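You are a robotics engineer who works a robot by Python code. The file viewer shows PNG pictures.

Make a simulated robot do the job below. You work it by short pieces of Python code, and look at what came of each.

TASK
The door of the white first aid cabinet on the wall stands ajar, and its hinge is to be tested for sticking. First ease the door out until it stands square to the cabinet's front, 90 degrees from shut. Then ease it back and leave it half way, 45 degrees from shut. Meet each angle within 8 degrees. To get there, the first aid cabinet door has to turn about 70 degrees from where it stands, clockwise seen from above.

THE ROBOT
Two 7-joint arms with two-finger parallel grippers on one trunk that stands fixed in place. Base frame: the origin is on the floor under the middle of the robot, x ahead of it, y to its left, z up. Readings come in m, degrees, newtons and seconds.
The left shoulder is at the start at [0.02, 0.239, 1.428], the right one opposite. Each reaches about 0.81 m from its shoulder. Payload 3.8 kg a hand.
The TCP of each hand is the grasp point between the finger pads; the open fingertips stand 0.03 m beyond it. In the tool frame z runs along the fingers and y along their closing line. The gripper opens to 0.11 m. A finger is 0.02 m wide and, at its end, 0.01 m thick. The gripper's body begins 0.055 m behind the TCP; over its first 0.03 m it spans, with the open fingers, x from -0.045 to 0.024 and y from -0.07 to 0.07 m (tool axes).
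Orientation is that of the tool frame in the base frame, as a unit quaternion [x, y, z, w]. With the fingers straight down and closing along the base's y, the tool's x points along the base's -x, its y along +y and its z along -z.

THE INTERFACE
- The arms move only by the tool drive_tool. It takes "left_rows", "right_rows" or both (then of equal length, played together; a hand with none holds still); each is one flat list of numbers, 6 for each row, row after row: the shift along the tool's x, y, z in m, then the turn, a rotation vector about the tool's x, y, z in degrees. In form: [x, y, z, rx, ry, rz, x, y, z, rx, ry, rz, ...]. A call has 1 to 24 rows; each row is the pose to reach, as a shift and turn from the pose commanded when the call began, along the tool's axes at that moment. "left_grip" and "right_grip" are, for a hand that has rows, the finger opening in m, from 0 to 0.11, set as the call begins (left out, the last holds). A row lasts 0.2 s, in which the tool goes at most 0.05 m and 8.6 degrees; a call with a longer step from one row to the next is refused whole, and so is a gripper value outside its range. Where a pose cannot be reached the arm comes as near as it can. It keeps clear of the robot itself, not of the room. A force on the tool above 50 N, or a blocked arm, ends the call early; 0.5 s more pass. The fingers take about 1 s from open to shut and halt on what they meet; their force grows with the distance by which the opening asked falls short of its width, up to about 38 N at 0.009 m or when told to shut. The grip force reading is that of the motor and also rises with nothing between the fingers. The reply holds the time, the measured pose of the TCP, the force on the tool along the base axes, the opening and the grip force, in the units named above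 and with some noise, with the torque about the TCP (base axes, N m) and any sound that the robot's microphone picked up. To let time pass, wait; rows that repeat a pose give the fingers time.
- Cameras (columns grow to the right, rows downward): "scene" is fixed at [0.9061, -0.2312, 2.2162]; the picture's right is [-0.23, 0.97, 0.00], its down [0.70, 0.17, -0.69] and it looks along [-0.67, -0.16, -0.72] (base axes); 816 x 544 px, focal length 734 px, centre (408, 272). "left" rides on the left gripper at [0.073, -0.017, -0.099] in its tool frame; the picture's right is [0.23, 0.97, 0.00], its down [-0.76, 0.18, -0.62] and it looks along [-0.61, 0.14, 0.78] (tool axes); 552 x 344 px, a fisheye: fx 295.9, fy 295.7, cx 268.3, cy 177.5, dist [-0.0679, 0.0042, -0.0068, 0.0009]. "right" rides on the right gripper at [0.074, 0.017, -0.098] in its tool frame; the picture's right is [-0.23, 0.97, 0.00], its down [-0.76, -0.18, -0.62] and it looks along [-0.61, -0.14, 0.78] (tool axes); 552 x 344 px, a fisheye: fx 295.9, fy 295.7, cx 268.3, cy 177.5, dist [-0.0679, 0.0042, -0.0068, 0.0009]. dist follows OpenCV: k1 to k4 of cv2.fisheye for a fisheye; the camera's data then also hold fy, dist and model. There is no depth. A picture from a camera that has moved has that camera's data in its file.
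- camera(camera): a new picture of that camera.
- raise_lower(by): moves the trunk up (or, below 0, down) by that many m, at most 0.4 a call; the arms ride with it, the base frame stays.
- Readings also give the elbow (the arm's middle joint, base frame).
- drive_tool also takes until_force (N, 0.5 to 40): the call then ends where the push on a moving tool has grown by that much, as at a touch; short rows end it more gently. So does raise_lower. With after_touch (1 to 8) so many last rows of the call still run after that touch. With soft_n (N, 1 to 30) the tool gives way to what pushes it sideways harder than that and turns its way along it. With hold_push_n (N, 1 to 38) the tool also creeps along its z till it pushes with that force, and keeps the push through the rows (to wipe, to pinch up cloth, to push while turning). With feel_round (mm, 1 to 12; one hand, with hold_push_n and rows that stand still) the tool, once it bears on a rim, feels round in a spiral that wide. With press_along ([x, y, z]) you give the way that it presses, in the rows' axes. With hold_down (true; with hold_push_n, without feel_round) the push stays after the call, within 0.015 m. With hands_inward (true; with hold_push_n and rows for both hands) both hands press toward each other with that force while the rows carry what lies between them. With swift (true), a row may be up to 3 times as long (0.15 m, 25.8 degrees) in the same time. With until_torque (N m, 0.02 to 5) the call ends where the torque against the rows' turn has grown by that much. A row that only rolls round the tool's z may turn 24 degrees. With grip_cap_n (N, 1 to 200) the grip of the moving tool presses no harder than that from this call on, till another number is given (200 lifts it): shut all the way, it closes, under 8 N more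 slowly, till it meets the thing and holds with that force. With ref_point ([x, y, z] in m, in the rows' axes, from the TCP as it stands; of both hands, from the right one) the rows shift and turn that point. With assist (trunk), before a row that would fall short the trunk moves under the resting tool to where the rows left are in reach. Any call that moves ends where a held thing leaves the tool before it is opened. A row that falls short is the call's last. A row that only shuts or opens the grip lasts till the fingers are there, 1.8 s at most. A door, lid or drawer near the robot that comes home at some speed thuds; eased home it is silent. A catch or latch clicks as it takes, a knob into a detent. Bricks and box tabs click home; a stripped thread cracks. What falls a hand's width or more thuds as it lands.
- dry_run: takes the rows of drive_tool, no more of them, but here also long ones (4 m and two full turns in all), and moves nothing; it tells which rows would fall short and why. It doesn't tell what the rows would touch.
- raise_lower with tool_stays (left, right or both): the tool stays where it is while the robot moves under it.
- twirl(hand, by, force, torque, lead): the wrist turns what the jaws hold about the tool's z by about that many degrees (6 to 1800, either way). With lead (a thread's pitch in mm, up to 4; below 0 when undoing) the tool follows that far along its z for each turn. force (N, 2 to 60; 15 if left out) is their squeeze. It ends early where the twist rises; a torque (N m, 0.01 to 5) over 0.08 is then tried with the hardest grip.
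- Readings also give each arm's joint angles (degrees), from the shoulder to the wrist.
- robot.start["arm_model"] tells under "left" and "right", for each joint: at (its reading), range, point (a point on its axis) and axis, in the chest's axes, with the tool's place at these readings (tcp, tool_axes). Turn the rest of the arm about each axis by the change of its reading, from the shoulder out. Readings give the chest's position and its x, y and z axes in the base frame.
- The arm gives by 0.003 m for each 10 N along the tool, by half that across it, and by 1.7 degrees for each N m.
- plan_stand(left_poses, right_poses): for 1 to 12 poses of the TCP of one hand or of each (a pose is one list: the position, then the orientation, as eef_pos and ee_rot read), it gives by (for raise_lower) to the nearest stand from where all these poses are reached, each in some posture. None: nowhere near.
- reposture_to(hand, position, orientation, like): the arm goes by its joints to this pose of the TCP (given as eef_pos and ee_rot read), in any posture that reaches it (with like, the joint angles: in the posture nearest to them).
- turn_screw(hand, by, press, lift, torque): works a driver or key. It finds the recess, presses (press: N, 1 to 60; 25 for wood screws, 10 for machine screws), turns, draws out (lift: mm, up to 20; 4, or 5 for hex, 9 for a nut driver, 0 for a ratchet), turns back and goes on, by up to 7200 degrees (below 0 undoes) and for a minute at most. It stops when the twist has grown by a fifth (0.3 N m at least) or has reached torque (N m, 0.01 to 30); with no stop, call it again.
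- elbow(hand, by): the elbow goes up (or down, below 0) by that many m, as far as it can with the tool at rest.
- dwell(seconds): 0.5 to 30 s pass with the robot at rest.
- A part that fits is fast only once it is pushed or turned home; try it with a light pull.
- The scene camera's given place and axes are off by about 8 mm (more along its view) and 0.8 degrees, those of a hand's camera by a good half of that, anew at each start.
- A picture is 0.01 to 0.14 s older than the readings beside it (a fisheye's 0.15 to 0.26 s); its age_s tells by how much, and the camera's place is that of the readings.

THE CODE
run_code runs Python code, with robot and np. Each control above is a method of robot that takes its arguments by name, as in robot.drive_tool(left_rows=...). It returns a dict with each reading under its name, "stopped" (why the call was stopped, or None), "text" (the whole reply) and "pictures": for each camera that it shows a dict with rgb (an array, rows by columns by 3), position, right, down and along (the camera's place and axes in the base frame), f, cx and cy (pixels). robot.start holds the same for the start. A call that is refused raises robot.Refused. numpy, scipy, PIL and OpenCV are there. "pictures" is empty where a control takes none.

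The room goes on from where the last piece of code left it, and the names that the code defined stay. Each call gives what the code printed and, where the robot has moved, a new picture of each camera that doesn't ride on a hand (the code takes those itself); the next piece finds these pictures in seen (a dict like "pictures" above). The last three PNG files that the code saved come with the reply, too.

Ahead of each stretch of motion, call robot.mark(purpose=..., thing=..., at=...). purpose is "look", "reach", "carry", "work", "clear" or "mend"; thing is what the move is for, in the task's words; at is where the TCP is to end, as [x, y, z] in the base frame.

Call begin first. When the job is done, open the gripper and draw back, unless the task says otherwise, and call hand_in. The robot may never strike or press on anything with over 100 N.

Request:
begin()

```text
The code runs in /workdir/runs/start0.
t: 0.0
left_eef_pos: [0.2916, -0.0043, 1.6203]
left_ee_rot: [0.0, 1.0, 0.0, 0.001]
left_wrist_force: [-0.1, 0.7, -0.6]
left_torque: [-0.03, 0.0, -0.02]
left_gripper_width: 0.1101
left_grip_force: 0.1
left_joint angles: [135.7, 7.5, -76.7, 75.2, -46.6, 115.2, -96.6]
left_elbow: [0.2404, 0.2536, 1.6664]
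right_eef_pos: [0.2049, -0.2911, 1.6173]
right_ee_rot: [0.0, 1.0, 0.0, 0.001]
right_wrist_force: [-0.4, 0.5, 0.6]
right_torque: [-0.01, 0.04, 0.0]
right_gripper_width: 0.1099
right_grip_force: 0.0
right_joint angles: [10.4, 134.3, 39.4, 104.7, -27.8, 113.1, -138.4]
right_elbow: [-0.0004, -0.4563, 1.6689]
trunk travel left (down, up): [-0.525, 0.045]
chest position: [0.0002, 0.0006, 1.4284]
chest axes: [[1.0, 0.0, 0.0], [0.0, 1.0, 0.0], [0.0, 0.0, 1.0]]
at 0 s; pictures: scene
```

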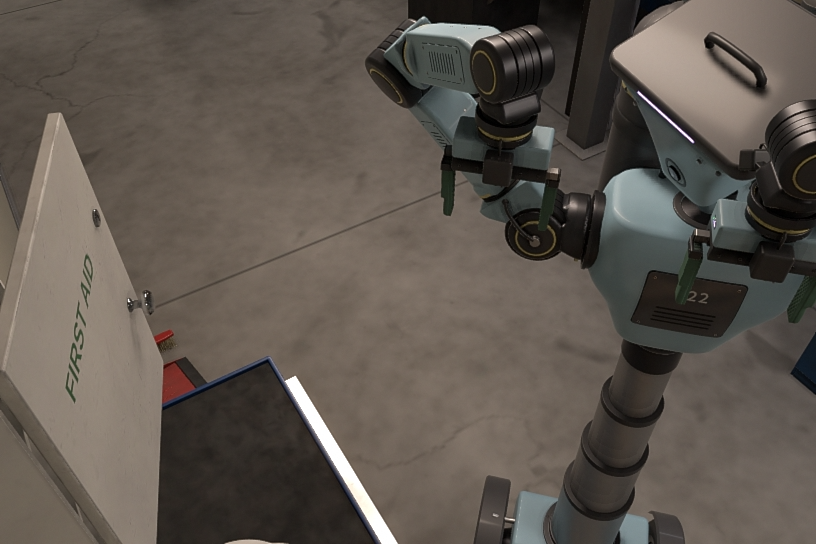

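```python
from PIL import Image
import json
print(robot.start.keys())
print(robot.start['arm_model'])
for c in ['scene','left','right']:
    r=robot.camera(camera=c)
    p=r['pictures'][c]
    print(c,{k:v for k,v in p.items() if k!='rgb'})
    im=Image.fromarray(p['rgb'])
    im=im.resize((im.width*2,im.height*2),Image.LANCZOS)
    im.save(f'{c}0.png')
    globals()['P0_'+c]=p
```

```text
dict_keys(['stopped', 'text', 't', 'left_eef_pos', 'left_ee_rot', 'left_wrist_force', 'left_torque', 'left_gripper_width', 'left_grip_force', 'left_joint angles', 'left_elbow', 'right_eef_pos', 'right_ee_rot', 'right_wrist_force', 'right_torque', 'right_gripper_width', 'right_grip_force', 'right_joint angles', 'right_elbow', 'trunk travel left (down, up)', 'chest position', 'chest axes', 'pictures', 'arm_model'])
{'left': {'at': [135.75, 7.53, -76.68, 75.18, -46.59, 115.16, -96.55], 'range': [[-66.0, 170.0], [-23.0, 147.0], [-147.0, 147.0], [2.0, 144.0], [-164.0, 164.0], [-115.0, 115.0], [-172.0, 172.0]], 'point': [[0.02, 0.1698, 0.0], [0.02, 0.2388, 0.0], [0.0869, 0.2515, 0.0687], [0.2408, 0.2525, 0.2364], [0.271, 0.1779, 0.2953], [0.2919, -0.004, 0.3813], [0.2919, -0.004, 0.3263]], 'axis': [[0.0, -1.0, 0.0], [-0.7163, 0.0, 0.6978], [-0.6918, -0.131, -0.7101], [0.718, -0.2284, -0.6575], [-0.1034, 0.8991, -0.4253], [0.9934, 0.1143, 0.0001], [-0.0001, 0.0001, 1.0]], 'slides': [False, False, False, False, False, False, False], 'tcp': [0.2919, -0.004, 0.1913], 'tool_axes': [[-1.0, -0.0001, -0.0001], [-0.0001, 1.0, -0.0001], [0.0001, -0.0001, -1.0]]}, 'right': {'at': [10.42, 134.27, 39.43, 104.72, -27.82, 113.15, -138.39], 'range': [[-66.0, 170.0], [-23.0, 147.0], [-147.0, 147.0], [2.0, 144.0], [-164.0, 164.0], [-115.0, 115.0], [-172.0, 172.0]], 'point': [[0.02, -0.1698, 0.0], [0.02, -0.2388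, 0.0], [0.0078, -0.3081, 0.0664], [-0.0007, -0.4566, 0.2387], [0.0663, -0.4156, 0.3002], [0.2054, -0.292, 0.3798], [0.2054, -0.2919, 0.3248]], 'axis': [[0.0, -1.0, 0.0], [-0.9835, 0.0, -0.1808], [-0.1262, -0.7161, 0.6865], [-0.7246, 0.5392, 0.4292], [0.6873, 0.6108, 0.3932], [-0.6643, 0.7475, 0.0001], [0.0, 0.0001, -1.0]], 'slides': [False, False, False, False, False, False, False], 'tcp': [0.2054, -0.2919, 0.1898], 'tool_axes': [[-1.0, -0.0002, 0.0], [-0.0002, 1.0, 0.0001], [0.0, 0.0001, -1.0]]}}
scene {'position': array([ 0.9061, -0.2312,  2.2162]), 'right': array([-0.2302,  0.9731,  0.    ]), 'down': array([ 0.7045,  0.1667, -0.6898]), 'along': array([-0.6713, -0.1588, -0.724 ]), 'f': 734.2, 'cx': 408.0, 'cy': 272.0, 'age_s': 0.033}
left {'position': array([ 0.2195, -0.0214,  1.7177]), 'right': array([-2.267e-01,  9.739e-01, -2.000e-04]), 'down': array([0.7616, 0.1774, 0.6233]), 'along': array([ 0.6071,  0.1412, -0.7819]), 'f': 295.9, 'cx': 268.3, 'cy': 177.5, 'fy': 295.7, 'dist': array([-0.0679,  0.0042, -0.0068,  0.0009]), 'model': 'fisheye', 'age_s': 0.209}
right {'position': array([ 0.1306, -0.2755,  1.717 ]), 'right': array([ 2.276e-01,  9.738e-01, -5.000e-04]), 'down': array([ 0.7605, -0.1775,  0.6245]), 'along': array([ 0.608 , -0.1425, -0.781 ]), 'f': 295.9, 'cx': 268.3, 'cy': 177.5, 'fy': 295.7, 'dist': array([-0.0679,  0.0042, -0.0068,  0.0009]), 'model': 'fisheye', 'age_s': 0.228}
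at 0 s; pictures: scene0.png, left0.png, right0.png
```

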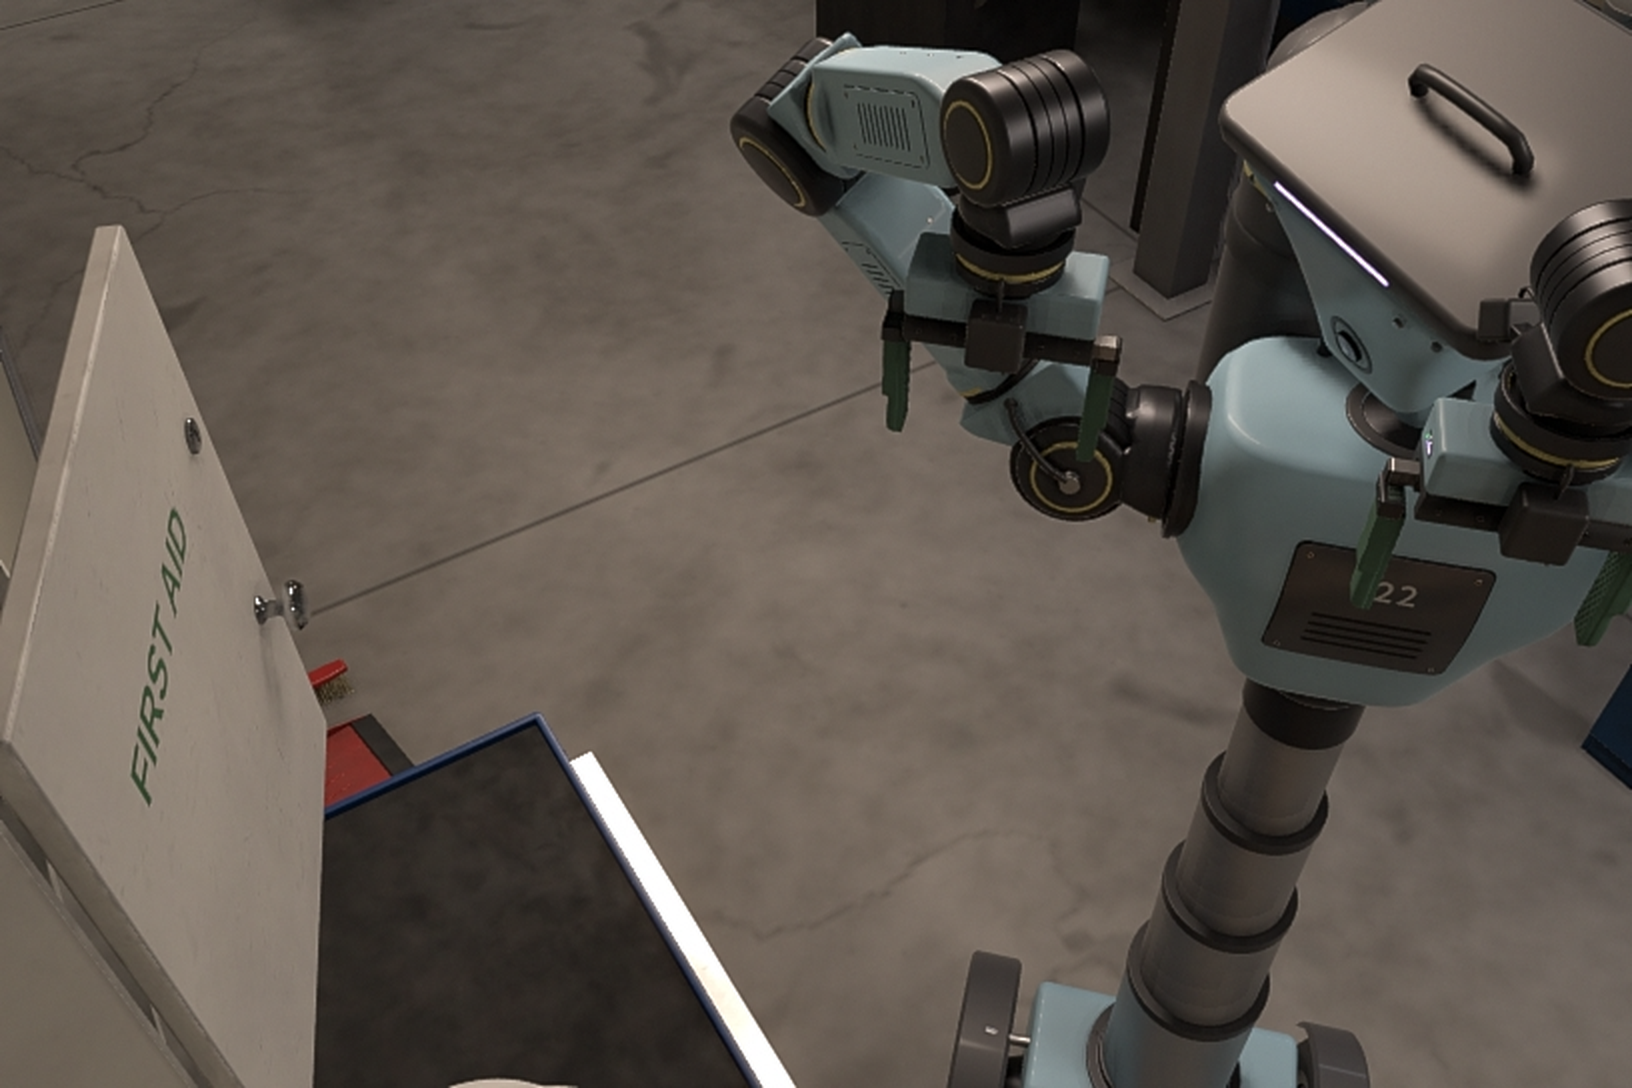

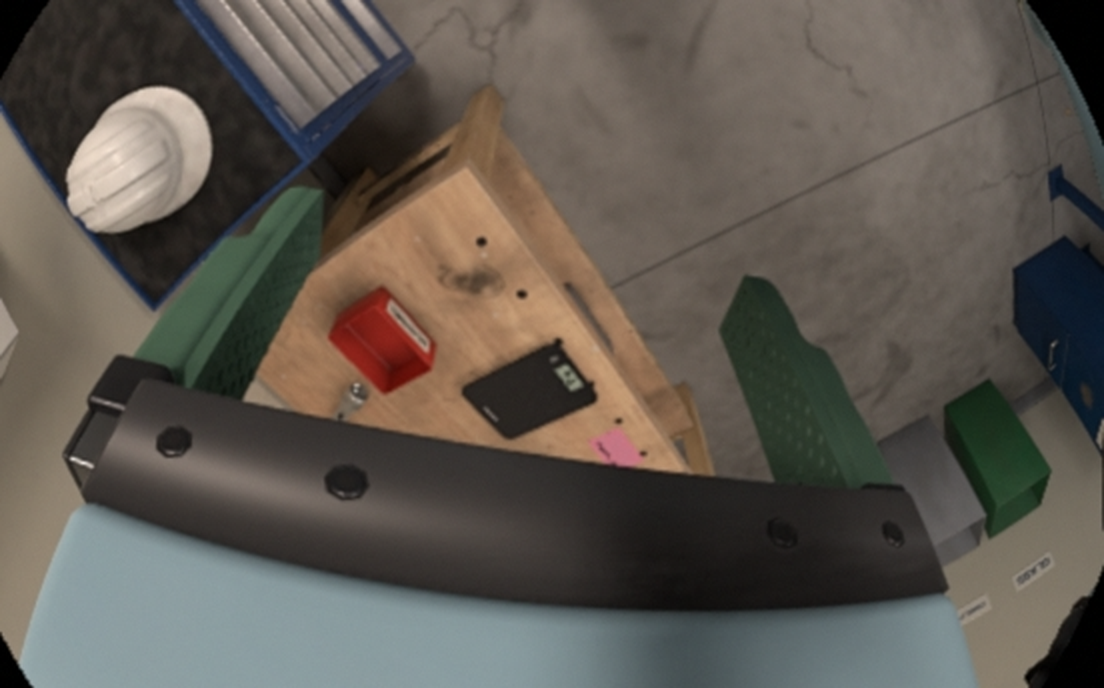

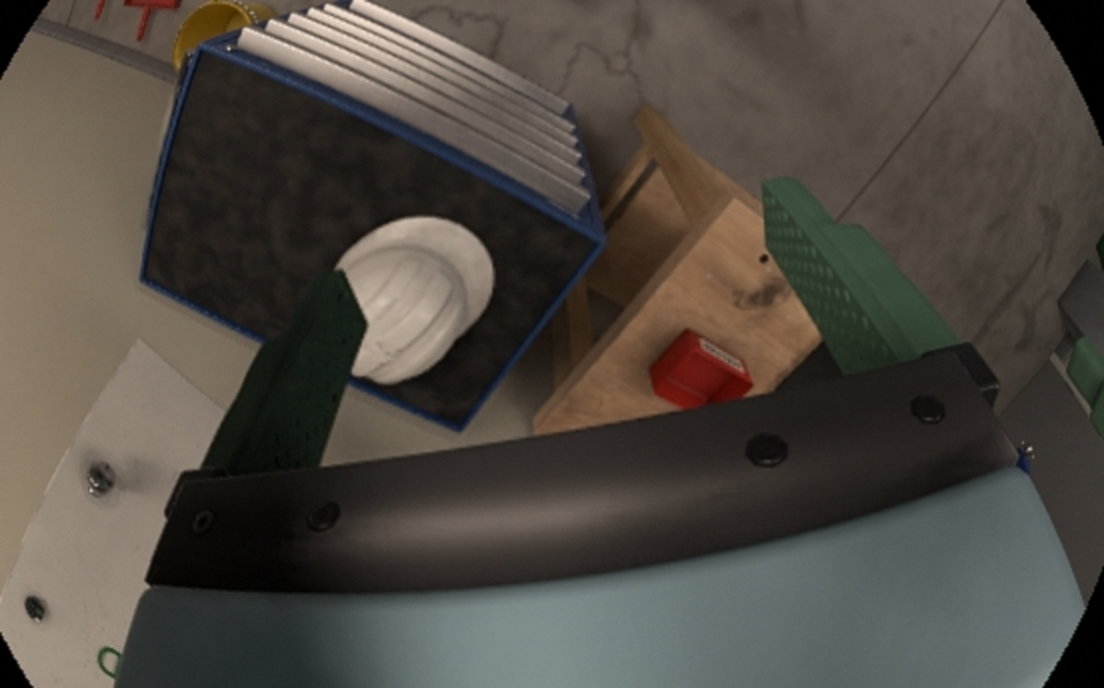

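```python
import cv2
from scipy.spatial.transform import Rotation as R
def ray(p,u,v):
    if p.get('model')=='fisheye':
        K=np.array([[p['f'],0,p['cx']],[0,p['fy'],p['cy']],[0,0,1.]])
        xd=(u-p['cx'])/p['f']; yd=(v-p['cy'])/p['fy']
        td=np.hypot(xd,yd); k=p['dist']; t=td
        for _ in range(30):
            f=t*(1+k[0]*t**2+k[1]*t**4+k[2]*t**6+k[3]*t**8)-td
            df=1+3*k[0]*t**2+5*k[1]*t**4+7*k[2]*t**6+9*k[3]*t**8
            t-=f/df
        c=np.array([np.sin(t)*xd/td,np.sin(t)*yd/td,np.cos(t)])
    else:
        c=np.array([(u-p['cx'])/p['f'],(v-p['cy'])/p['f'],1.])
    d=c[0]*np.array(p['right'])+c[1]*np.array(p['down'])+c[2]*np.array(p['along'])
    return np.array(p['position']),d/np.linalg.norm(d)
def proj(p,X):
    d=np.array(X)-p['position']
    c=np.array([d@p['right'],d@p['down'],d@p['along']])
    if p.get('model')=='fisheye':
        r=np.hypot(c[0],c[1]); t=np.arctan2(r,c[2]); k=p['dist']
        td=t*(1+k[0]*t**2+k[1]*t**4+k[2]*t**6+k[3]*t**8)
        return np.array([p['cx']+p['f']*td*c[0]/r,p['cy']+p['fy']*td*c[1]/r])
    return np.array([p['cx']+p['f']*c[0]/c[2],p['cy']+p['f']*c[1]/c[2]])
def tri(rays):
    A=np.zeros((3,3));b=np.zeros(3)
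    for o,d in rays:
        M=np.eye(3)-np.outer(d,d);A+=M;b+=M@o
    X=np.linalg.solve(A,b)
    return X,[np.linalg.norm(np.cross(X-o,d)) for o,d in rays]
def crop(p,box,s,name,grid=20,gain=1):
    from PIL import ImageDraw
    a=np.clip(p['rgb'].astype(float)*gain,0,255).astype(np.uint8)
    im=Image.fromarray(a).crop(box)
    im=im.resize((im.width*s,im.height*s),Image.BICUBIC)
    d=ImageDraw.Draw(im)
    if grid:
        for x in range((box[0]//grid+1)*grid,box[2],grid):
            X=(x-box[0]+.5)*s; d.line([X,0,X,8],fill='yellow'); d.text((X+2,8),str(x),fill='yellow')
        for y in range((box[1]//grid+1)*grid,box[3],grid):
            Y=(y-box[1]+.5)*s; d.line([0,Y,8,Y],fill='yellow'); d.text((10,Y-4),str(y),fill='yellow')
    im.save(name); return im
crop(P0_scene,(0,90,220,400),4,'a.png',gain=1.3)
crop(P0_scene,(0,330,220,544),5,'b.png',gain=1.3)
crop(P0_right,(0,140,160,344),6,'c.png',gain=1.3)
for n,a,b in [('knob',(147.5,302),(49,239)),('lock',(96,217.5),(17.5,304)),('corner',(163,359),(69.5,169))]:
    print(n,tri([ray(P0_scene,*a),ray(P0_right,*b)]))
```

```text
knob (array([ 0.35779484, -0.7179593 ,  1.48471357]), [np.float64(0.0030727161648347948), np.float64(0.003072716164834951)])
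lock (array([ 0.35994671, -0.74146357,  1.62976417]), [np.float64(0.0005807167371237093), np.float64(0.0005807167371236512)])
corner (array([ 0.32956391, -0.75496421,  1.30893362]), [np.float64(0.0014909752670819465), np.float64(0.0014909752670819979)])
at 0 s; pictures: a.png, b.png, c.png
```

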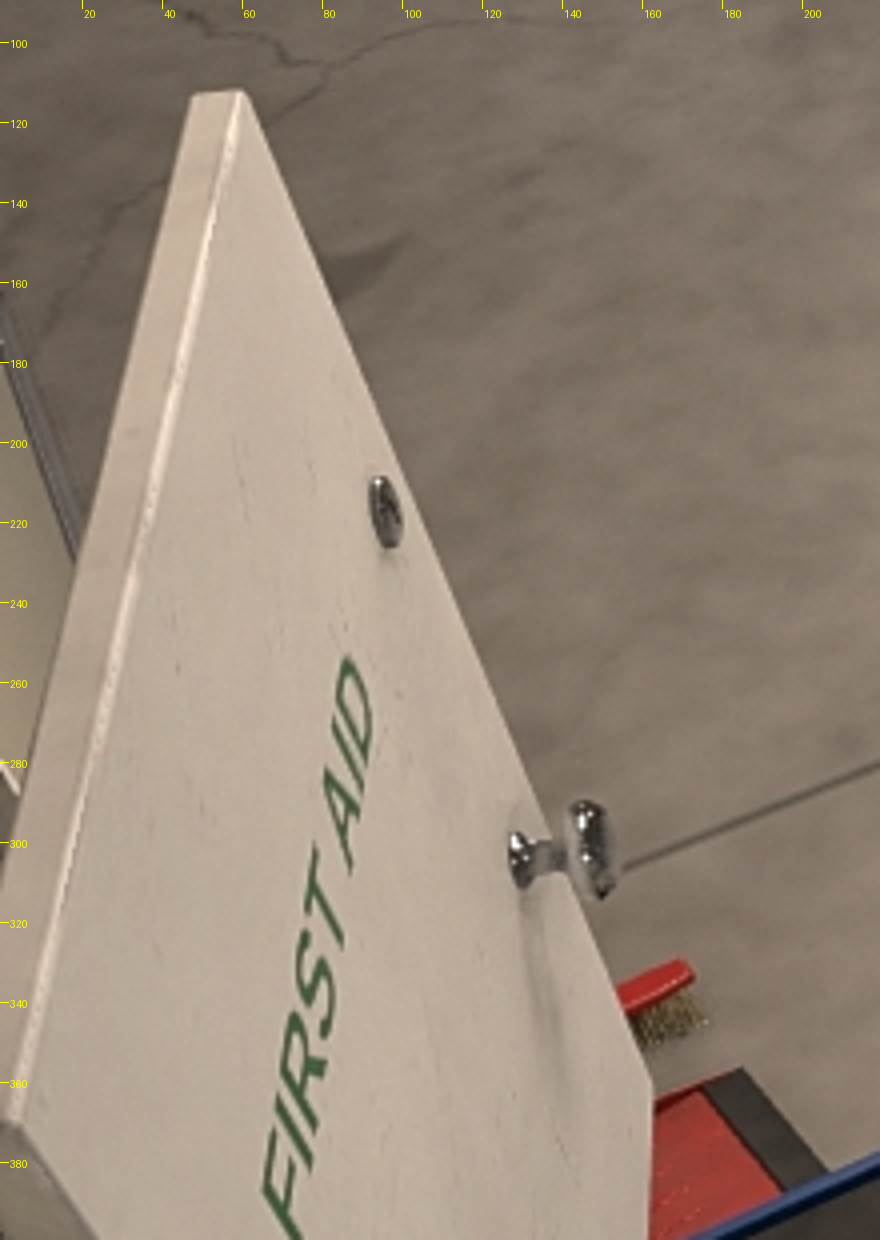

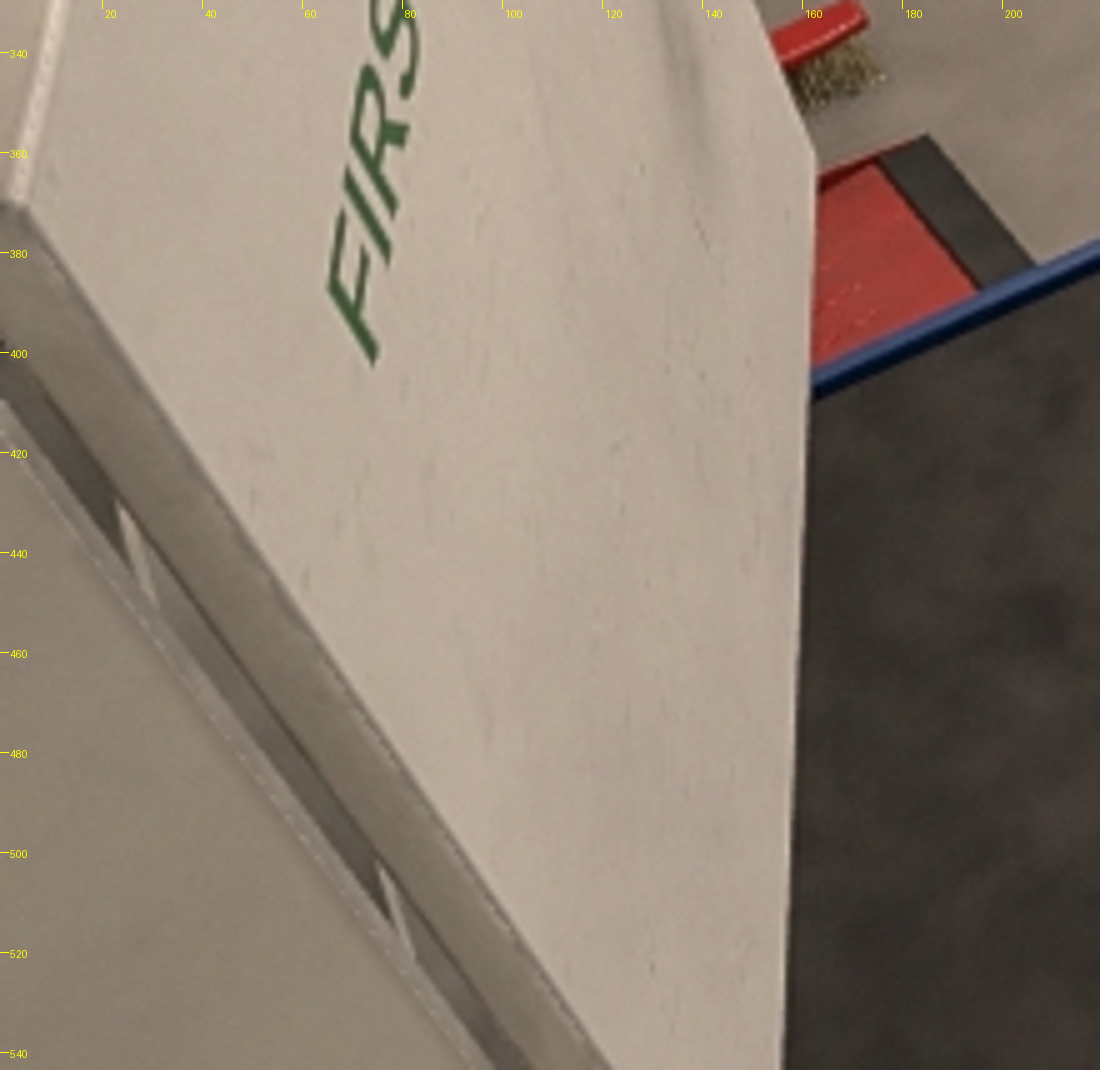

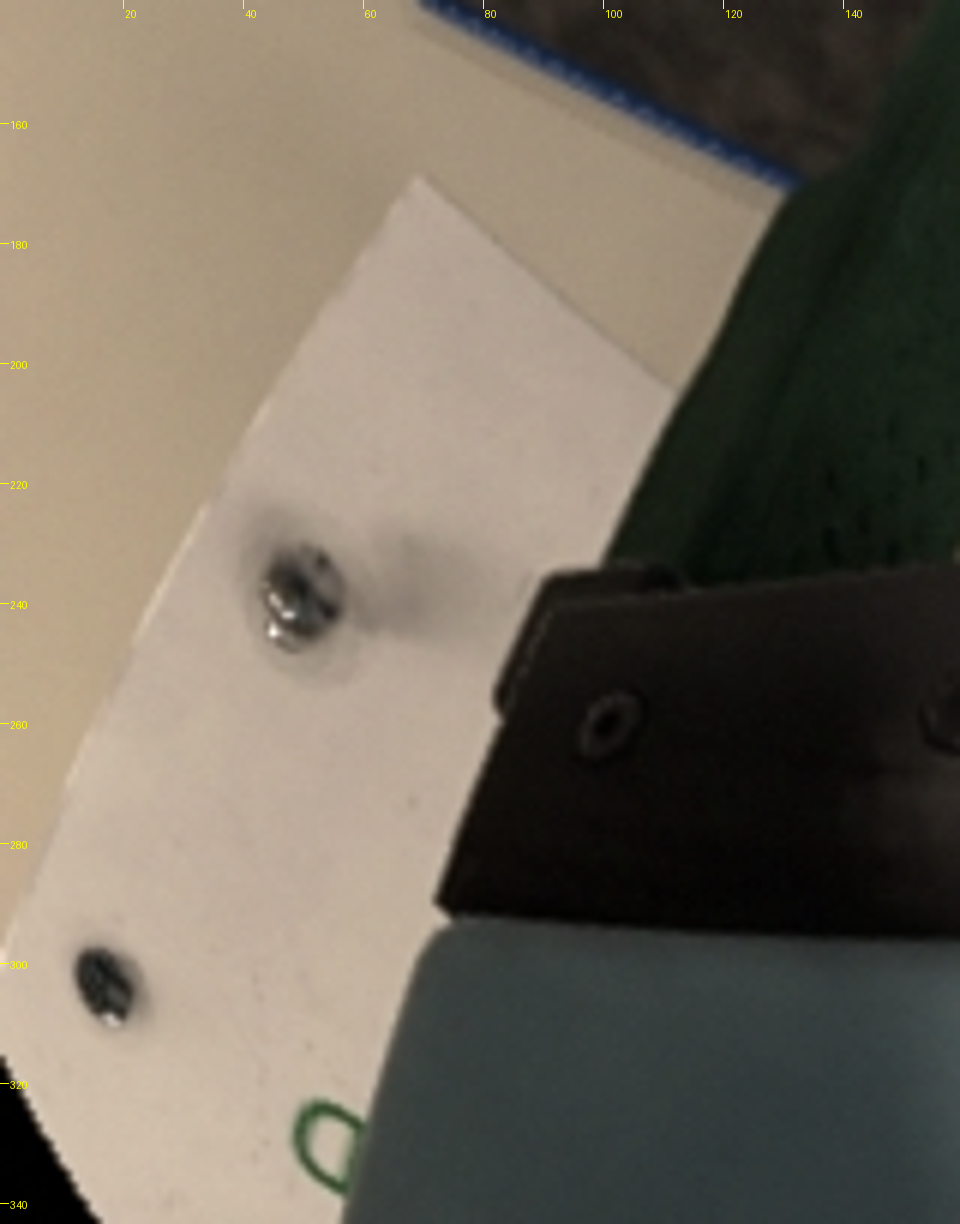

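```python
def atz(p,u,v,z):
    o,d=ray(p,u,v); return o+d*(z-o[2])/d[2]
def onvert(p,u,v,xy):
    o,d=ray(p,u,v); t=((np.array(xy)-o[:2])@d[:2])/(d[:2]@d[:2]); return o+t*d
C,_=tri([ray(P0_scene,162.7,359.5),ray(P0_right,68.8,168.5)]);print(C,_)
T=onvert(P0_scene,60.5,112,C[:2]);print('top free',T)
for u,v in [(47.5,113),(60.5,112),(4,370),(0,370),(0,398)]:
    print((u,v),atz(P0_scene,u,v,T[2]))
H=atz(P0_scene,4,370,T[2])
d=H-T;print(np.linalg.norm(d),np.degrees(np.arctan2(d[1],d[0])))
b=atz(P0_scene,156,543,C[2]);d=b-C;print('bottom',b,np.degrees(np.arctan2(d[1],d[0])))
b=atz(P0_right,111,203.5,C[2]);d=b-C;print('bottom r',b,np.degrees(np.arctan2(d[1],d[0])))
print(onvert(P0_scene,121,543,H[:2]))
# tool chest
ch,e=tri([ray(P0_scene,269,357),ray(P0_right,100,22)]);print('chest corner',ch,e)
for u,v in [(100,22),(70,139),(229.5,215.5),(302,120)]: print(atz(P0_right,u,v,ch[2]))
for u,v in [(269,357),(163,408),(379,543)]: print(atz(P0_scene,u,v,ch[2]))
for u,v in [(78,154),(152,80),(0,50)]: print(atz(P0_left,u,v,ch[2]))
# skirting
for u,v in [(18,16),(85,40)]: print(atz(P0_right,u,v,0.0))
for u,v in [(0,163),(20,222)]: print(atz(P0_scene,u,v,0.0))
for u,v in [(160,305),(440,191)]: print('floor seam',atz(P0_scene,u,v,0.0))
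crop(P0_left,(0,110,100,230),7,'a.png',gain=1.3)
```

```text
[ 0.32876507 -0.75690573  1.30723048] [np.float64(0.0023982430407158387), np.float64(0.0023982430407156747)]
top free [ 0.3303098  -0.75859221  1.75478167]
(47.5, 113) [ 0.33529481 -0.77138337  1.75478167]
(60.5, 112) [ 0.3303098  -0.75859221  1.75478167]
(4, 370) [ 0.65132802 -0.61116068  1.75478167]
(0, 370) [ 0.65203714 -0.61415824  1.75478167]
(0, 398) [ 0.674688   -0.59871652  1.75478167]
0.3532545198842916 24.667530377056462
bottom [ 0.59749351 -0.63177655  1.30723048] 24.968301337888192
bottom r [ 0.44234995 -0.70300758  1.30723048] 25.38521137275497
[ 0.65078131 -0.61079295  1.43849779]
chest corner [ 0.06531787 -0.73171261  0.98206978] [np.float64(0.0034798198675598806), np.float64(0.0034798198675598394)]
[ 0.06410249 -0.73562567  0.98206978]
[ 0.37515424 -1.04970943  0.98206978]
[ 0.84162685 -0.58548492  0.98206978]
[ 0.52321194 -0.27065531  0.98206978]
[ 0.06760999 -0.7282079   0.98206978]
[ 0.23383679 -0.8870281   0.98206978]
[ 0.39892219 -0.40233896  0.98206978]
[ 0.84057781 -0.57937661  0.98206978]
[ 0.52838842 -0.2787853   0.98206978]
[ 0.42676391 -0.99561771  0.98206978]
[-5.62219098e-01 -2.13373129e+00 -2.22044605e-16]
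[ 0.03744374 -1.51713407  0.        ]
[-1.40413759 -2.81361679  0.        ]
[-1.05019086 -2.47155608  0.        ]
floor seam [-0.7432052  -1.64017734  0.        ]
floor seam [-1.69032757 -0.69222348  0.        ]
at 0 s; pictures: a.png
```

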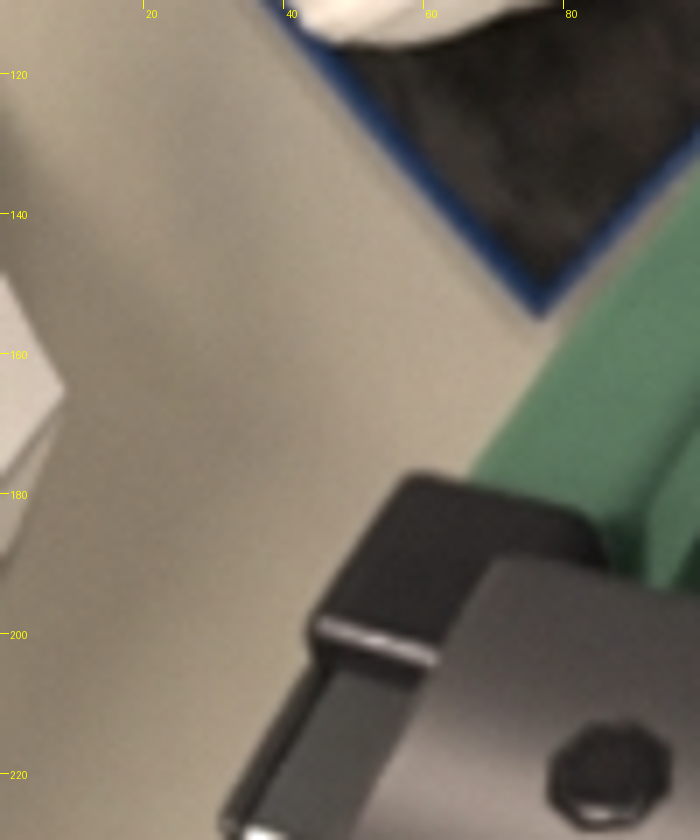

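```python
AM=robot.start['arm_model']['right']
def fk(q,chest=np.array([0,0,1.4284])):
    Rm=np.eye(3);t=np.zeros(3);pts=[]
    for i in range(7):
        p=np.array(AM['point'][i]);a=np.array(AM['axis'][i]);a=a/np.linalg.norm(a)
        pts.append(Rm@p+t+chest)
        Ri=R.from_rotvec(a*np.radians(q[i]-AM['at'][i])).as_matrix()
        t=t+Rm@(p-Ri@p);Rm=Rm@Ri
    return Rm@np.array(AM['tcp'])+t+chest,Rm@np.array(AM['tool_axes']).T,np.array(pts)
def ori(psi,up,pitch=0):
    z=np.array([np.cos(np.radians(psi)),np.sin(np.radians(psi)),0]);y=np.array([0,0,up*1.]);x=np.cross(y,z)
    return np.column_stack([x,y,z])
def rel(p0,R0,poses):
    out=[]
    for p,Rm in poses:
        out+=list(R0.T@(p-p0))+list(np.degrees(R.from_matrix(R0.T@Rm).as_rotvec()))
    return [float(v) for v in out]
def Rz(a): return R.from_euler('z',a,degrees=True).as_matrix()
K=np.array([0.358,-0.718,1.485]);Hh=np.array([0.656,-0.618,1.485])
p0=np.array(robot.start['right_eef_pos']);R0=R.from_quat(robot.start['right_ee_rot']).as_matrix()
for up in (-1,1):
  for psi in (-65,-50,-35):
    Rg=ori(psi,up);pg=K-0.018*Rg[:,2]
    poses=[(pg-0.08*Rg[:,2],Rg),(pg,Rg)]+[(Hh+Rz(-a)@(pg-Hh),Rz(-a)@Rg) for a in (10,20,30,40,50,60,70,75)]
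    try:
        r=robot.dry_run(right_rows=rel(p0,R0,poses));print(up,psi,r['text'])
    except Exception as e: print(up,psi,e)
```

```text
-1 -65 right hand would fall short: row 6, 7, 8, 9, 10 (row 6: joint 2, 6 at its end (1 is at the shoulder); short by 0.034 m and 7.0 degrees; no clear posture reaches the last pose from here; it does with the tool turned by [14.0, -16.0, 21.0] degrees about the base axes; with assist the robot looks for a place from which the rows are in reach)
-1 -50 right hand would fall short: row 1, 2, 3, 7, 8, 9, 10 (row 1: joint 6, 7 at its end (1 is at the shoulder); short by 0.184 m and 45.0 degrees; another posture of the arm reaches the last pose; with assist the robot looks for a place from which the rows are in reach)
-1 -35 right hand would fall short: row 1, 2, 3, 4, 5, 7, 8, 9, 10 (row 1: joint 6, 7 at its end (1 is at the shoulder); short by 0.226 m and 58.0 degrees; another posture of the arm reaches the last pose; with assist the robot looks for a place from which the rows are in reach)
1 -65 right hand would fall short: row 5, 6, 7, 8, 9, 10 (row 5: joint 6, 7 at its end (1 is at the shoulder); short by 0.027 m and 185.0 degrees; no clear posture reaches the last pose from here; it does with the tool turned by [14.0, -16.0, 21.0] degrees about the base axes; with assist the robot looks for a place from which the rows are in reach)
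1 -50 right hand would fall short: row 2, 3, 4, 5, 7, 8, 9, 10 (row 2: joint 5 at its end (1 is at the shoulder); short by 0.066 m and 1.0 degrees; another posture of the arm reaches the last pose; with assist the robot looks for a place from which the rows are in reach)
1 -35 right hand would fall short: row 4, 5, 6, 7, 8, 9, 10 (row 4: joint 5 at its end (1 is at the shoulder); short by 0.052 m and 10.0 degrees; another posture of the arm reaches the last pose; with assist the robot looks for a place from which the rows are in reach)
at 0 s; pictures: scene
```

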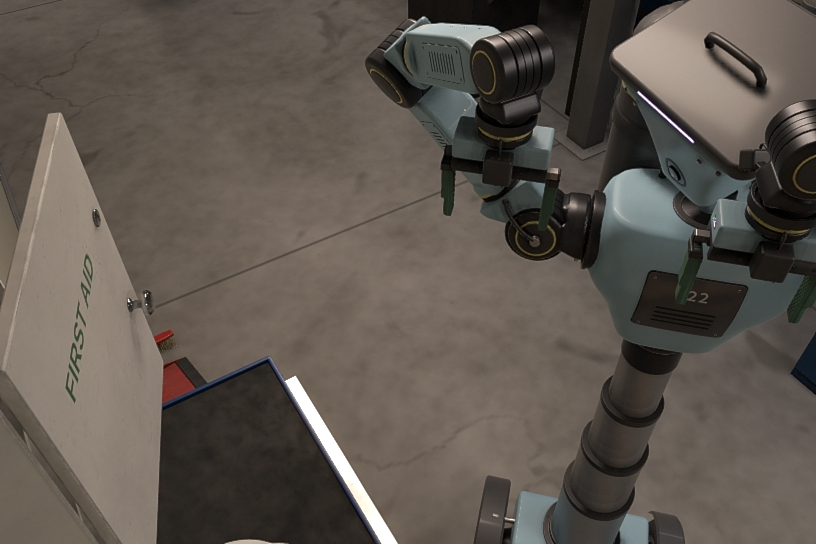

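```python
from scipy.optimize import least_squares
lo=np.array(AM['range'])[:,0];hi=np.array(AM['range'])[:,1]
q0=np.array(robot.start['right_joint angles'])
print(fk(q0))
PTS=np.array(AM['point']);AX=np.array(AM['axis']);AX/=np.linalg.norm(AX,axis=1)[:,None]
AT=np.array(AM['at']);TC=np.array(AM['tcp']);TA=np.array(AM['tool_axes']).T
def rot(a,th):
    Kx=np.array([[0,-a[2],a[1]],[a[2],0,-a[0]],[-a[1],a[0],0]]);return np.eye(3)+np.sin(th)*Kx+(1-np.cos(th))*Kx@Kx
def fkj(q,cz=1.4284):
    Rm=np.eye(3);t=np.array([0,0,cz]);pts=np.zeros((7,3));ax=np.zeros((7,3))
    for i in range(7):
        pts[i]=Rm@PTS[i]+t;ax[i]=Rm@AX[i]
        Ri=rot(AX[i],np.radians(q[i]-AT[i]))
        t=t+Rm@(PTS[i]-Ri@PTS[i]);Rm=Rm@Ri
    p=Rm@TC+t
    J=np.vstack([np.cross(ax,p-pts).T,ax.T])
    return p,Rm@TA,pts,J
def ik(p,Rm,q,cz=1.4284,n=60,center=0):
    q=np.array(q,float)
    for _ in range(n):
        pp,RR,pts,J=fkj(q,cz)
        e=np.r_[p-pp,R.from_matrix(Rm@RR.T).as_rotvec()]
        if np.linalg.norm(e)<1e-4 and not center: break
        W=np.diag([1,1,1,.3,.3,.3]);Jw=W@J
        Jp=Jw.T@np.linalg.inv(Jw@Jw.T+1e-4*np.eye(6))
        dq=np.degrees(Jp@(W@e))
        m=np.abs(dq).max()
        if m>20:dq*=20/m
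        q=np.clip(q+dq,lo,hi)
    return q,np.linalg.norm(e),pts
rng=np.random.default_rng(0)
def sols(p,Rm,cz=1.4284,n=40):
    S=[]
    for _ in range(n):
        q,e,pts=ik(p,Rm,rng.uniform(lo,hi),cz)
        if e<1e-3:S.append((np.minimum(q-lo,hi-q).min(),q,pts))
    S.sort(key=lambda s:-s[0]);return S
np.set_printoptions(precision=3,suppress=True,linewidth=150)
for up in (-1,1):
  for psi in (-45,-30):
    Rg=ori(psi,up);pg=K-0.018*Rg[:,2]
    for a in (0,35,70):
        S=sols(Hh+Rz(-a)@(pg-Hh),Rz(-a)@Rg,n=30)
        print(up,psi,a,len(S))
        for s in S[:4]: print('   ',round(s[0]),s[1].round(0),s[2][3])
```

```text
(array([ 0.20563068, -0.29176185,  1.61817011]), array([[-1.00000001e+00,  9.26667078e-05, -9.61254989e-05],
       [ 9.25971264e-05,  9.99999759e-01,  7.23456601e-04],
       [ 9.62125151e-05,  7.23447708e-04, -9.99999739e-01]]), array([[ 2.00000000e-02, -1.69800000e-01,  1.42840000e+00],
       [ 2.00000000e-02, -2.38800000e-01,  1.42840000e+00],
       [ 7.81663232e-03, -3.08064642e-01,  1.49483994e+00],
       [-6.26031037e-04, -4.56483423e-01,  1.66721272e+00],
       [ 6.64316528e-02, -4.15511852e-01,  1.72866878e+00],
       [ 2.05648902e-01, -2.91980309e-01,  1.80817001e+00],
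       [ 2.05643659e-01, -2.91846019e-01,  1.75317008e+00]]))
-1 -45 0 17
    30 [-35.  63.  66. 114.  19. -54. -44.] [-0.038 -0.539  1.323]
    30 [-20.  60.  59. 114.  20. -57. -54.] [-0.013 -0.53   1.291]
    30 [  49.   23.   58.  114.    9.  -75. -123.] [ 0.247 -0.387  1.252]
    26 [ 52. 121. -59. 114.   5. -43.  15.] [-0.082 -0.529  1.529]
-1 -45 35 9
    14 [ 36.  19.   8. 130. 119.  94. 104.] [ 0.224 -0.35   1.202]
    14 [ 38.  11.  12. 130. 116.  87. 100.] [ 0.236 -0.309  1.198]
    0 [ -14.  147.   -1.  130.   56. -104.   47.] [ 0.114 -0.415  1.684]
    0 [ 53. -23.  35. 130. 106.  49.  85.] [ 0.275 -0.128  1.263]
-1 -45 70 14
    6 [  62.  -17.   15.   73. -128. -100.  -42.] [ 0.308 -0.15   1.31 ]
    5 [ 63. -18.  16.  73.  51. 100. 139.] [ 0.307 -0.146  1.311]
    3 [  63.  -20.   19.   73. -131.  -98.  -40.] [ 0.306 -0.14   1.314]
    0 [ 64. -23.  24.  73.  45.  96. 142.] [ 0.304 -0.125  1.322]
-1 -30 0 23
    36 [  9.  48.  59. 108.  44. -62. -96.] [ 0.066 -0.494  1.235]
    36 [  36.   35.   60.  108.   34.  -79. -117.] [ 0.179 -0.446  1.237]
    36 [  29.   39.   59.  108.   37.  -74. -111.] [ 0.147 -0.461  1.23 ]
    28 [ 82. 119. -76. 108.  20. -21. -16.] [-0.109 -0.535  1.453]
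-1 -30 35 5
    5 [ 33.  22.  15. 139. -40. -93. -81.] [ 0.204 -0.365  1.194]
    5 [ 34.  16.  17. 139. -42. -90. -85.] [ 0.216 -0.338  1.19 ]
    5 [ 35.  15.  18. 139. -42. -88. -86.] [ 0.219 -0.33   1.19 ]
    0 [158. -14. 147. 139.  44. -54.  89.] [ 0.163 -0.176  1.712]
-1 -30 70 8
    8 [  55.   -1.  -12.   89.  -99. -107.  -56.] [ 0.301 -0.228  1.267]
    3 [ 56.   3. -16.  89.  85. 112. 123.] [ 0.303 -0.247  1.271]
    2 [ 55. -21.  10.  89.  61.  87. 131.] [ 0.285 -0.13   1.277]
    1 [ 57.   5. -19.  89.  87. 114. 123.] [ 0.304 -0.259  1.275]
1 -45 0 13
    30 [ 28.  36.  51. 114.  16. -70.  82.] [ 0.152 -0.448  1.219]
    30 [  5.  50.  51. 114.  19. -63. 106.] [ 0.056 -0.499  1.24 ]
    30 [-23.  61.  61. 114.  20. -56. 129.] [-0.02  -0.533  1.299]
    18 [-48.  65.  74. 114.  18. -52. 144.] [-0.054 -0.544  1.35 ]
1 -45 35 6
    14 [ 36.  21.   7. 130. -60. -96. 105.] [ 0.222 -0.355  1.204]
    10 [  35.   31.    2.  130.  -55. -105.  111.] [ 0.204 -0.406  1.221]
    5 [ -14.  140.    4.  130. -129.  110.   42.] [ 0.109 -0.445  1.661]
    0 [ -15.  133.    8.  130.   47. -115. -143.] [ 0.107 -0.471  1.637]
1 -45 70 5
    3 [ 63. -20.  20.  73.  48.  98. -40.] [ 0.306 -0.137  1.316]
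    0 [  61.   -2.   -8.   73. -109. -115.  130.] [ 0.317 -0.224  1.3  ]
    0 [ 61.  -2.  -8.  73.  71. 115. -50.] [ 0.317 -0.224  1.3  ]
    0 [  61.   -2.   -8.   73. -109. -115.  130.] [ 0.317 -0.224  1.3  ]
1 -30 0 20
    31 [ -32.   60.   71.  108. -133.   42.  -71.] [-0.047 -0.531  1.306]
    27 [ 142.  120. -106.  108. -134.   39.  -67.] [-0.057 -0.533  1.318]
    27 [118.  15.  94. 108. -23. -88. -19.] [ 0.289 -0.35   1.57 ]
    22 [ 70.  21.  71. 108.  13. -93.  30.] [ 0.297 -0.381  1.339]
1 -30 35 9
    5 [ 50. -17.  36. 139. -46. -61.  65.] [ 0.277 -0.159  1.248]
    5 [ 37.   8.  21. 139. 136.  83. -92.] [ 0.234 -0.293  1.191]
    4 [  -0.  114.    3.  139. -156.  111.   17.] [ 0.05  -0.534  1.558]
    2 [156. -17. 145. 139.  43. -51. -88.] [ 0.171 -0.16   1.704]
1 -30 70 7
    0 [ 57.   6. -20.  89.  88. 115. -57.] [ 0.305 -0.262  1.276]
    0 [ 55. -23.  13.  89.  59.  85. -48.] [ 0.282 -0.119  1.281]
    0 [ 55. -23.  13.  89.  59.  85. -48.] [ 0.282 -0.119  1.281]
    0 [  57.    6.  -20.   89.  -92. -115.  123.] [ 0.305 -0.262  1.276]
at 0 s; pictures: none, as the robot has not moved
```

```python
def ikc(p,Rm,q,cz=1.4284,n=40):
    q=np.array(q,float)
    for it in range(n):
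        pp,RR,pts,J=fkj(q,cz)
        e=np.r_[p-pp,R.from_matrix(Rm@RR.T).as_rotvec()]
        W=np.diag([1,1,1,.3,.3,.3]);Jw=W@J
        Jp=Jw.T@np.linalg.inv(Jw@Jw.T+1e-5*np.eye(6))
        g=np.exp(-(q-lo)/10)-np.exp(-(hi-q)/10)
        nv=np.linalg.svd(Jw)[2][-1]
        s=nv@g; hs=(nv**2)@((np.exp(-(q-lo)/10)+np.exp(-(hi-q)/10))/10)
        dq=np.degrees(Jp@(W@e))+(np.clip(s/hs*0.5,-2,2)*nv if it<n-4 else 0)
        m=np.abs(dq).max()
        if m>15:dq*=15/m
        q=q+dq
    return q,np.linalg.norm(e),pts
def scan(d0,d1,dz,verbose=False):
    q=np.array([30,35,55,110,20,-70,-110.]);mm=[]
    for a in [0,10,20,30,40,50,60,72]:
        psi=-65-a+d0+(d1-d0)*a/70
        Rg=ori(psi,-1);k=Hh+Rz(-a)@(K-Hh);p=k-0.018*Rg[:,2]
        q,e,pts=ikc(p,Rg,q,1.4284+dz,25)
        m=np.minimum(q-lo,hi-q);mm.append((m.min(),m.argmin()+1,a))
        if verbose:print(a,q.round(0),round(e,4),pts[3],pts[5])
    return min(mm)
for d0,d1 in [(20,20),(30,30),(40,40),(0,30),(0,40),(15,35)]:
    print(d0,d1,[ (dz,tuple(np.round(scan(d0,d1,dz)))) for dz in (0.04,0,-0.1,-0.2)])
scan(30,30,0,True);scan(30,30,-0.12,True)
```

```text
20 20 [(0.04, (np.float64(8.0), np.float64(6.0), np.float64(72.0))), (0, (np.float64(8.0), np.float64(6.0), np.float64(72.0))), (-0.1, (np.float64(-24.0), np.float64(2.0), np.float64(72.0))), (-0.2, (np.float64(-24.0), np.float64(2.0), np.float64(72.0)))]
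30 30 [(0.04, (np.float64(5.0), np.float64(4.0), np.float64(30.0))), (0, (np.float64(6.0), np.float64(4.0), np.float64(30.0))), (-0.1, (np.float64(-21.0), np.float64(2.0), np.float64(72.0))), (-0.2, (np.float64(-21.0), np.float64(2.0), np.float64(72.0)))]
40 40 [(0.04, (np.float64(1.0), np.float64(4.0), np.float64(30.0))), (0, (np.float64(2.0), np.float64(4.0), np.float64(30.0))), (-0.1, (np.float64(-17.0), np.float64(2.0), np.float64(72.0))), (-0.2, (np.float64(-17.0), np.float64(2.0), np.float64(72.0)))]
0 30 [(0.04, (np.float64(12.0), np.float64(6.0), np.float64(72.0))), (0, (np.float64(12.0), np.float64(6.0), np.float64(72.0))), (-0.1, (np.float64(13.0), np.float64(6.0), np.float64(72.0))), (-0.2, (np.float64(13.0), np.float64(6.0), np.float64(72.0)))]
0 40 [(0.04, (np.float64(12.0), np.float64(4.0), np.float64(30.0))), (0, (np.float64(13.0), np.float64(4.0), np.float64(30.0))), (-0.1, (np.float64(16.0), np.float64(2.0), np.float64(72.0))), (-0.2, (np.float64(16.0), np.float64(2.0), np.float64(72.0)))]
15 35 [(0.04, (np.float64(8.0), np.float64(4.0), np.float64(30.0))), (0, (np.float64(9.0), np.float64(4.0), np.float64(30.0))), (-0.1, (np.float64(-19.0), np.float64(2.0), np.float64(72.0))), (-0.2, (np.float64(-9.0), np.float64(6.0), np.float64(72.0)))]
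0 [  4.  49.  57. 111.  36. -60. -86.] 0.0 [ 0.049 -0.5    1.239] [ 0.188 -0.599  1.485]
10 [ -6.  52.  54. 126.  17. -69. -62.] 0.0 [ 0.018 -0.507  1.246] [ 0.198 -0.518  1.485]
20 [ 20.  36.  36. 135.  -7. -86. -75.] 0.0 [ 0.127 -0.444  1.202] [ 0.223 -0.44   1.485]
30 [ 36.  12.  25. 138. -38. -83. -91.] 0.0 [ 0.225 -0.32   1.192] [ 0.26  -0.367  1.485]
40 [ 38.   7.  10. 133. -63. -85. -83.] 0.0 [ 0.24  -0.283  1.195] [ 0.31  -0.302  1.485]
50 [ 42.   2.   0. 122. -83. -89. -74.] 0.0 [ 0.257 -0.25   1.208] [ 0.37  -0.247  1.485]
60 [ 48.  -3.  -4. 105. -99. -95. -63.] 0.0 [ 0.278 -0.218  1.233] [ 0.439 -0.203  1.485]
72 [  58.  -11.    1.   78. -113. -103.  -49.] 0.0 [ 0.305 -0.18   1.287] [ 0.53  -0.167  1.485]
0 [ 20.  67.  48. 103.  39. -70. -82.] 0.0 [ 0.075 -0.543  1.213] [ 0.188 -0.599  1.485]
10 [ -8.  74.  61. 117.  29. -76. -55.] 0.0 [ 0.025 -0.556  1.244] [ 0.198 -0.518  1.485]
20 [-15.  83.  58. 126.  20. -94. -39.] 0.0 [ 0.031 -0.562  1.29 ] [ 0.223 -0.44   1.485]
30 [   6.  104.   24.  128.   26. -109.  -14.] 0.0 [ 0.038 -0.549  1.401] [ 0.26  -0.367  1.485]
40 [  -2.  139.   15.  124.   53. -108.   18.] 0.0 [ 0.057 -0.447  1.554] [ 0.31  -0.302  1.485]
50 [ -16.  150.   24.  113.   65. -117.   25.] 0.0 [ 0.124 -0.392  1.574] [ 0.37  -0.247  1.485]
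60 [ -28.  158.   30.   97.   72. -125.   25.] 0.0 [ 0.187 -0.343  1.565] [ 0.439 -0.203  1.485]
72 [ -44.  168.   36.   69.   69. -134.   16.] 0.0 [ 0.26 -0.29  1.52] [ 0.53  -0.167  1.485]
at 0 s; pictures: none, as the robot has not moved
```

```python
scan(22,22,0,True);scan(10,30,0,True)
Rg=ori(-45,-1);ppre=K-0.11*Rg[:,2]
for seed in ([30,35,55,110,20,-70,-110.],[0,60,55,110,20,-70,-90.]):
    q=ik(ppre,Rg,seed)[0];print('pre',ppre,q)
    for s in np.linspace(0,1,11):
        p,Rm,pts,_=fkj(q0+(q-q0)*s);print(round(s,1),p,Rm[:,2],'elb',pts[3],'wr',pts[5],'door dist',round((p-Hh)@np.array([-0.423,0.906,0]),3))
```

```text
0 [  7.  49.  52. 114.  23. -63. -78.] 0.0 [ 0.061 -0.496  1.236] [ 0.206 -0.576  1.485]
10 [ -3.  54.  47. 126.   6. -75. -55.] 0.0 [ 0.031 -0.511  1.253] [ 0.22  -0.499  1.485]
20 [ 21.  38.  29. 134. -19. -90. -70.] 0.0 [ 0.134 -0.449  1.209] [ 0.247 -0.425  1.485]
30 [ 37.  12.  20. 134. -50. -83. -86.] 0.0 [ 0.229 -0.317  1.194] [ 0.287 -0.357  1.485]
40 [ 40.   6.   8. 127. -73. -86. -78.] 0.0 [ 0.247 -0.277  1.201] [ 0.338 -0.297  1.485]
50 [ 44.   1.   1. 115. -92. -91. -69.] 0.0 [ 0.265 -0.243  1.217] [ 0.399 -0.246  1.485]
60 [  50.   -5.   -1.   98. -106.  -97.  -59.] 0.0 [ 0.286 -0.21   1.247] [ 0.467 -0.207  1.485]
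72 [  63.  -13.    8.   70. -122. -106.  -43.] 0.0 [ 0.314 -0.171  1.311] [ 0.557 -0.177  1.485]
0 [ 13.  47.  44. 115.   3. -69. -70.] 0.0 [ 0.086 -0.489  1.234] [ 0.239 -0.548  1.485]
10 [ 32.  27.  39. 125. -16. -76. -89.] 0.0 [ 0.188 -0.4    1.203] [ 0.248 -0.481  1.485]
20 [ 36.  17.  31. 131. -36. -79. -90.] 0.0 [ 0.221 -0.346  1.198] [ 0.268 -0.415  1.485]
30 [ 38.  11.  19. 132. -55. -82. -85.] 0.0 [ 0.235 -0.309  1.196] [ 0.299 -0.353  1.485]
40 [ 40.   6.   8. 127. -74. -86. -78.] 0.0 [ 0.248 -0.276  1.201] [ 0.34  -0.296  1.485]
50 [ 43.   1.   1. 117. -89. -90. -70.] 0.0 [ 0.263 -0.245  1.214] [ 0.391 -0.246  1.485]
60 [  49.   -4.   -3.  103. -101.  -95.  -62.] 0.0 [ 0.281 -0.215  1.238] [ 0.449 -0.204  1.485]
72 [  58.  -10.    0.   79. -113. -103.  -49.] 0.0 [ 0.305 -0.18   1.286] [ 0.528 -0.166  1.485]
pre [ 0.28  -0.64   1.485] [  28.072   29.512   58.853  133.363   17.534  -85.553 -102.156]
0.0 [ 0.206 -0.292  1.618] [-0.     0.001 -1.   ] elb [-0.001 -0.456  1.667] wr [ 0.206 -0.292  1.808] door dist 0.486
0.1 [ 0.227 -0.256  1.627] [ 0.203  0.426 -0.882] elb [ 0.    -0.496  1.624] wr [ 0.189 -0.337  1.794] door dist 0.509
0.2 [ 0.234 -0.232  1.669] [ 0.318  0.771 -0.552] elb [ 0.006 -0.527  1.576] wr [ 0.173 -0.378  1.774] door dist 0.528
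0.3 [ 0.226 -0.238  1.73 ] [ 0.345  0.934 -0.092] elb [ 0.015 -0.548  1.523] wr [ 0.16  -0.415  1.748] door dist 0.526
0.4 [ 0.209 -0.282  1.79 ] [0.312 0.869 0.384] elb [ 0.029 -0.56   1.468] wr [ 0.15  -0.447  1.717] door dist 0.494
0.5 [ 0.192 -0.36   1.826] [0.261 0.596 0.76 ] elb [ 0.046 -0.561  1.413] wr [ 0.142 -0.473  1.682] door dist 0.43
0.6 [ 0.183 -0.457  1.825] [0.24  0.189 0.952] elb [ 0.066 -0.552  1.359] wr [ 0.138 -0.493  1.644] door dist 0.346
0.7 [ 0.189 -0.552  1.781] [ 0.28 -0.24  0.93] elb [ 0.089 -0.532  1.31 ] wr [ 0.136 -0.506  1.604] door dist 0.257
0.8 [ 0.211 -0.623  1.7  ] [ 0.39  -0.58   0.715] elb [ 0.113 -0.503  1.266] wr [ 0.137 -0.513  1.564] door dist 0.183
0.9 [ 0.245 -0.655  1.595] [ 0.548 -0.747  0.376] elb [ 0.137 -0.465  1.228] wr [ 0.141 -0.513  1.524] door dist 0.141
1.0 [ 0.28  -0.64   1.485] [ 0.707 -0.707  0.   ] elb [ 0.16  -0.42   1.199] wr [ 0.146 -0.506  1.485] door dist 0.139
pre [ 0.28  -0.64   1.485] [  2.991  41.523  61.102 133.365  22.598 -76.784 -78.237]
0.0 [ 0.206 -0.292  1.618] [-0.     0.001 -1.   ] elb [-0.001 -0.456  1.667] wr [ 0.206 -0.292  1.808] door dist 0.486
0.1 [ 0.232 -0.253  1.618] [ 0.151  0.403 -0.903] elb [ 0.008 -0.492  1.63 ] wr [ 0.203 -0.33   1.789] door dist 0.51
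0.2 [ 0.247 -0.224  1.647] [ 0.245  0.741 -0.625] elb [ 0.017 -0.52   1.588] wr [ 0.2   -0.365  1.766] door dist 0.53
0.3 [ 0.253 -0.221  1.697] [ 0.299  0.928 -0.223] elb [ 0.024 -0.542  1.542] wr [ 0.197 -0.397  1.739] door dist 0.53
0.4 [ 0.256 -0.252  1.75 ] [0.336 0.917 0.214] elb [ 0.032 -0.556  1.493] wr [ 0.192 -0.426  1.709] door dist 0.501
0.5 [ 0.259 -0.315  1.788] [0.38  0.714 0.588] elb [ 0.037 -0.562  1.441] wr [ 0.187 -0.451  1.676] door dist 0.442
0.6 [ 0.264 -0.401  1.795] [0.441 0.372 0.817] elb [ 0.042 -0.56   1.39 ] wr [ 0.181 -0.472  1.64 ] door dist 0.362
0.7 [ 0.272 -0.493  1.765] [ 0.519 -0.024  0.854] elb [ 0.045 -0.549  1.339] wr [ 0.173 -0.488  1.602] door dist 0.276
0.8 [ 0.28  -0.572  1.696] [ 0.604 -0.384  0.698] elb [ 0.047 -0.531  1.291] wr [ 0.165 -0.499  1.564] door dist 0.201
0.9 [ 0.284 -0.624  1.598] [ 0.674 -0.627  0.39 ] elb [ 0.047 -0.505  1.246] wr [ 0.156 -0.505  1.524] door dist 0.152
1.0 [ 0.28  -0.64   1.485] [ 0.707 -0.707 -0.   ] elb [ 0.046 -0.472  1.205] wr [ 0.146 -0.506  1.485] door dist 0.139
at 0 s; pictures: none, as the robot has not moved
```

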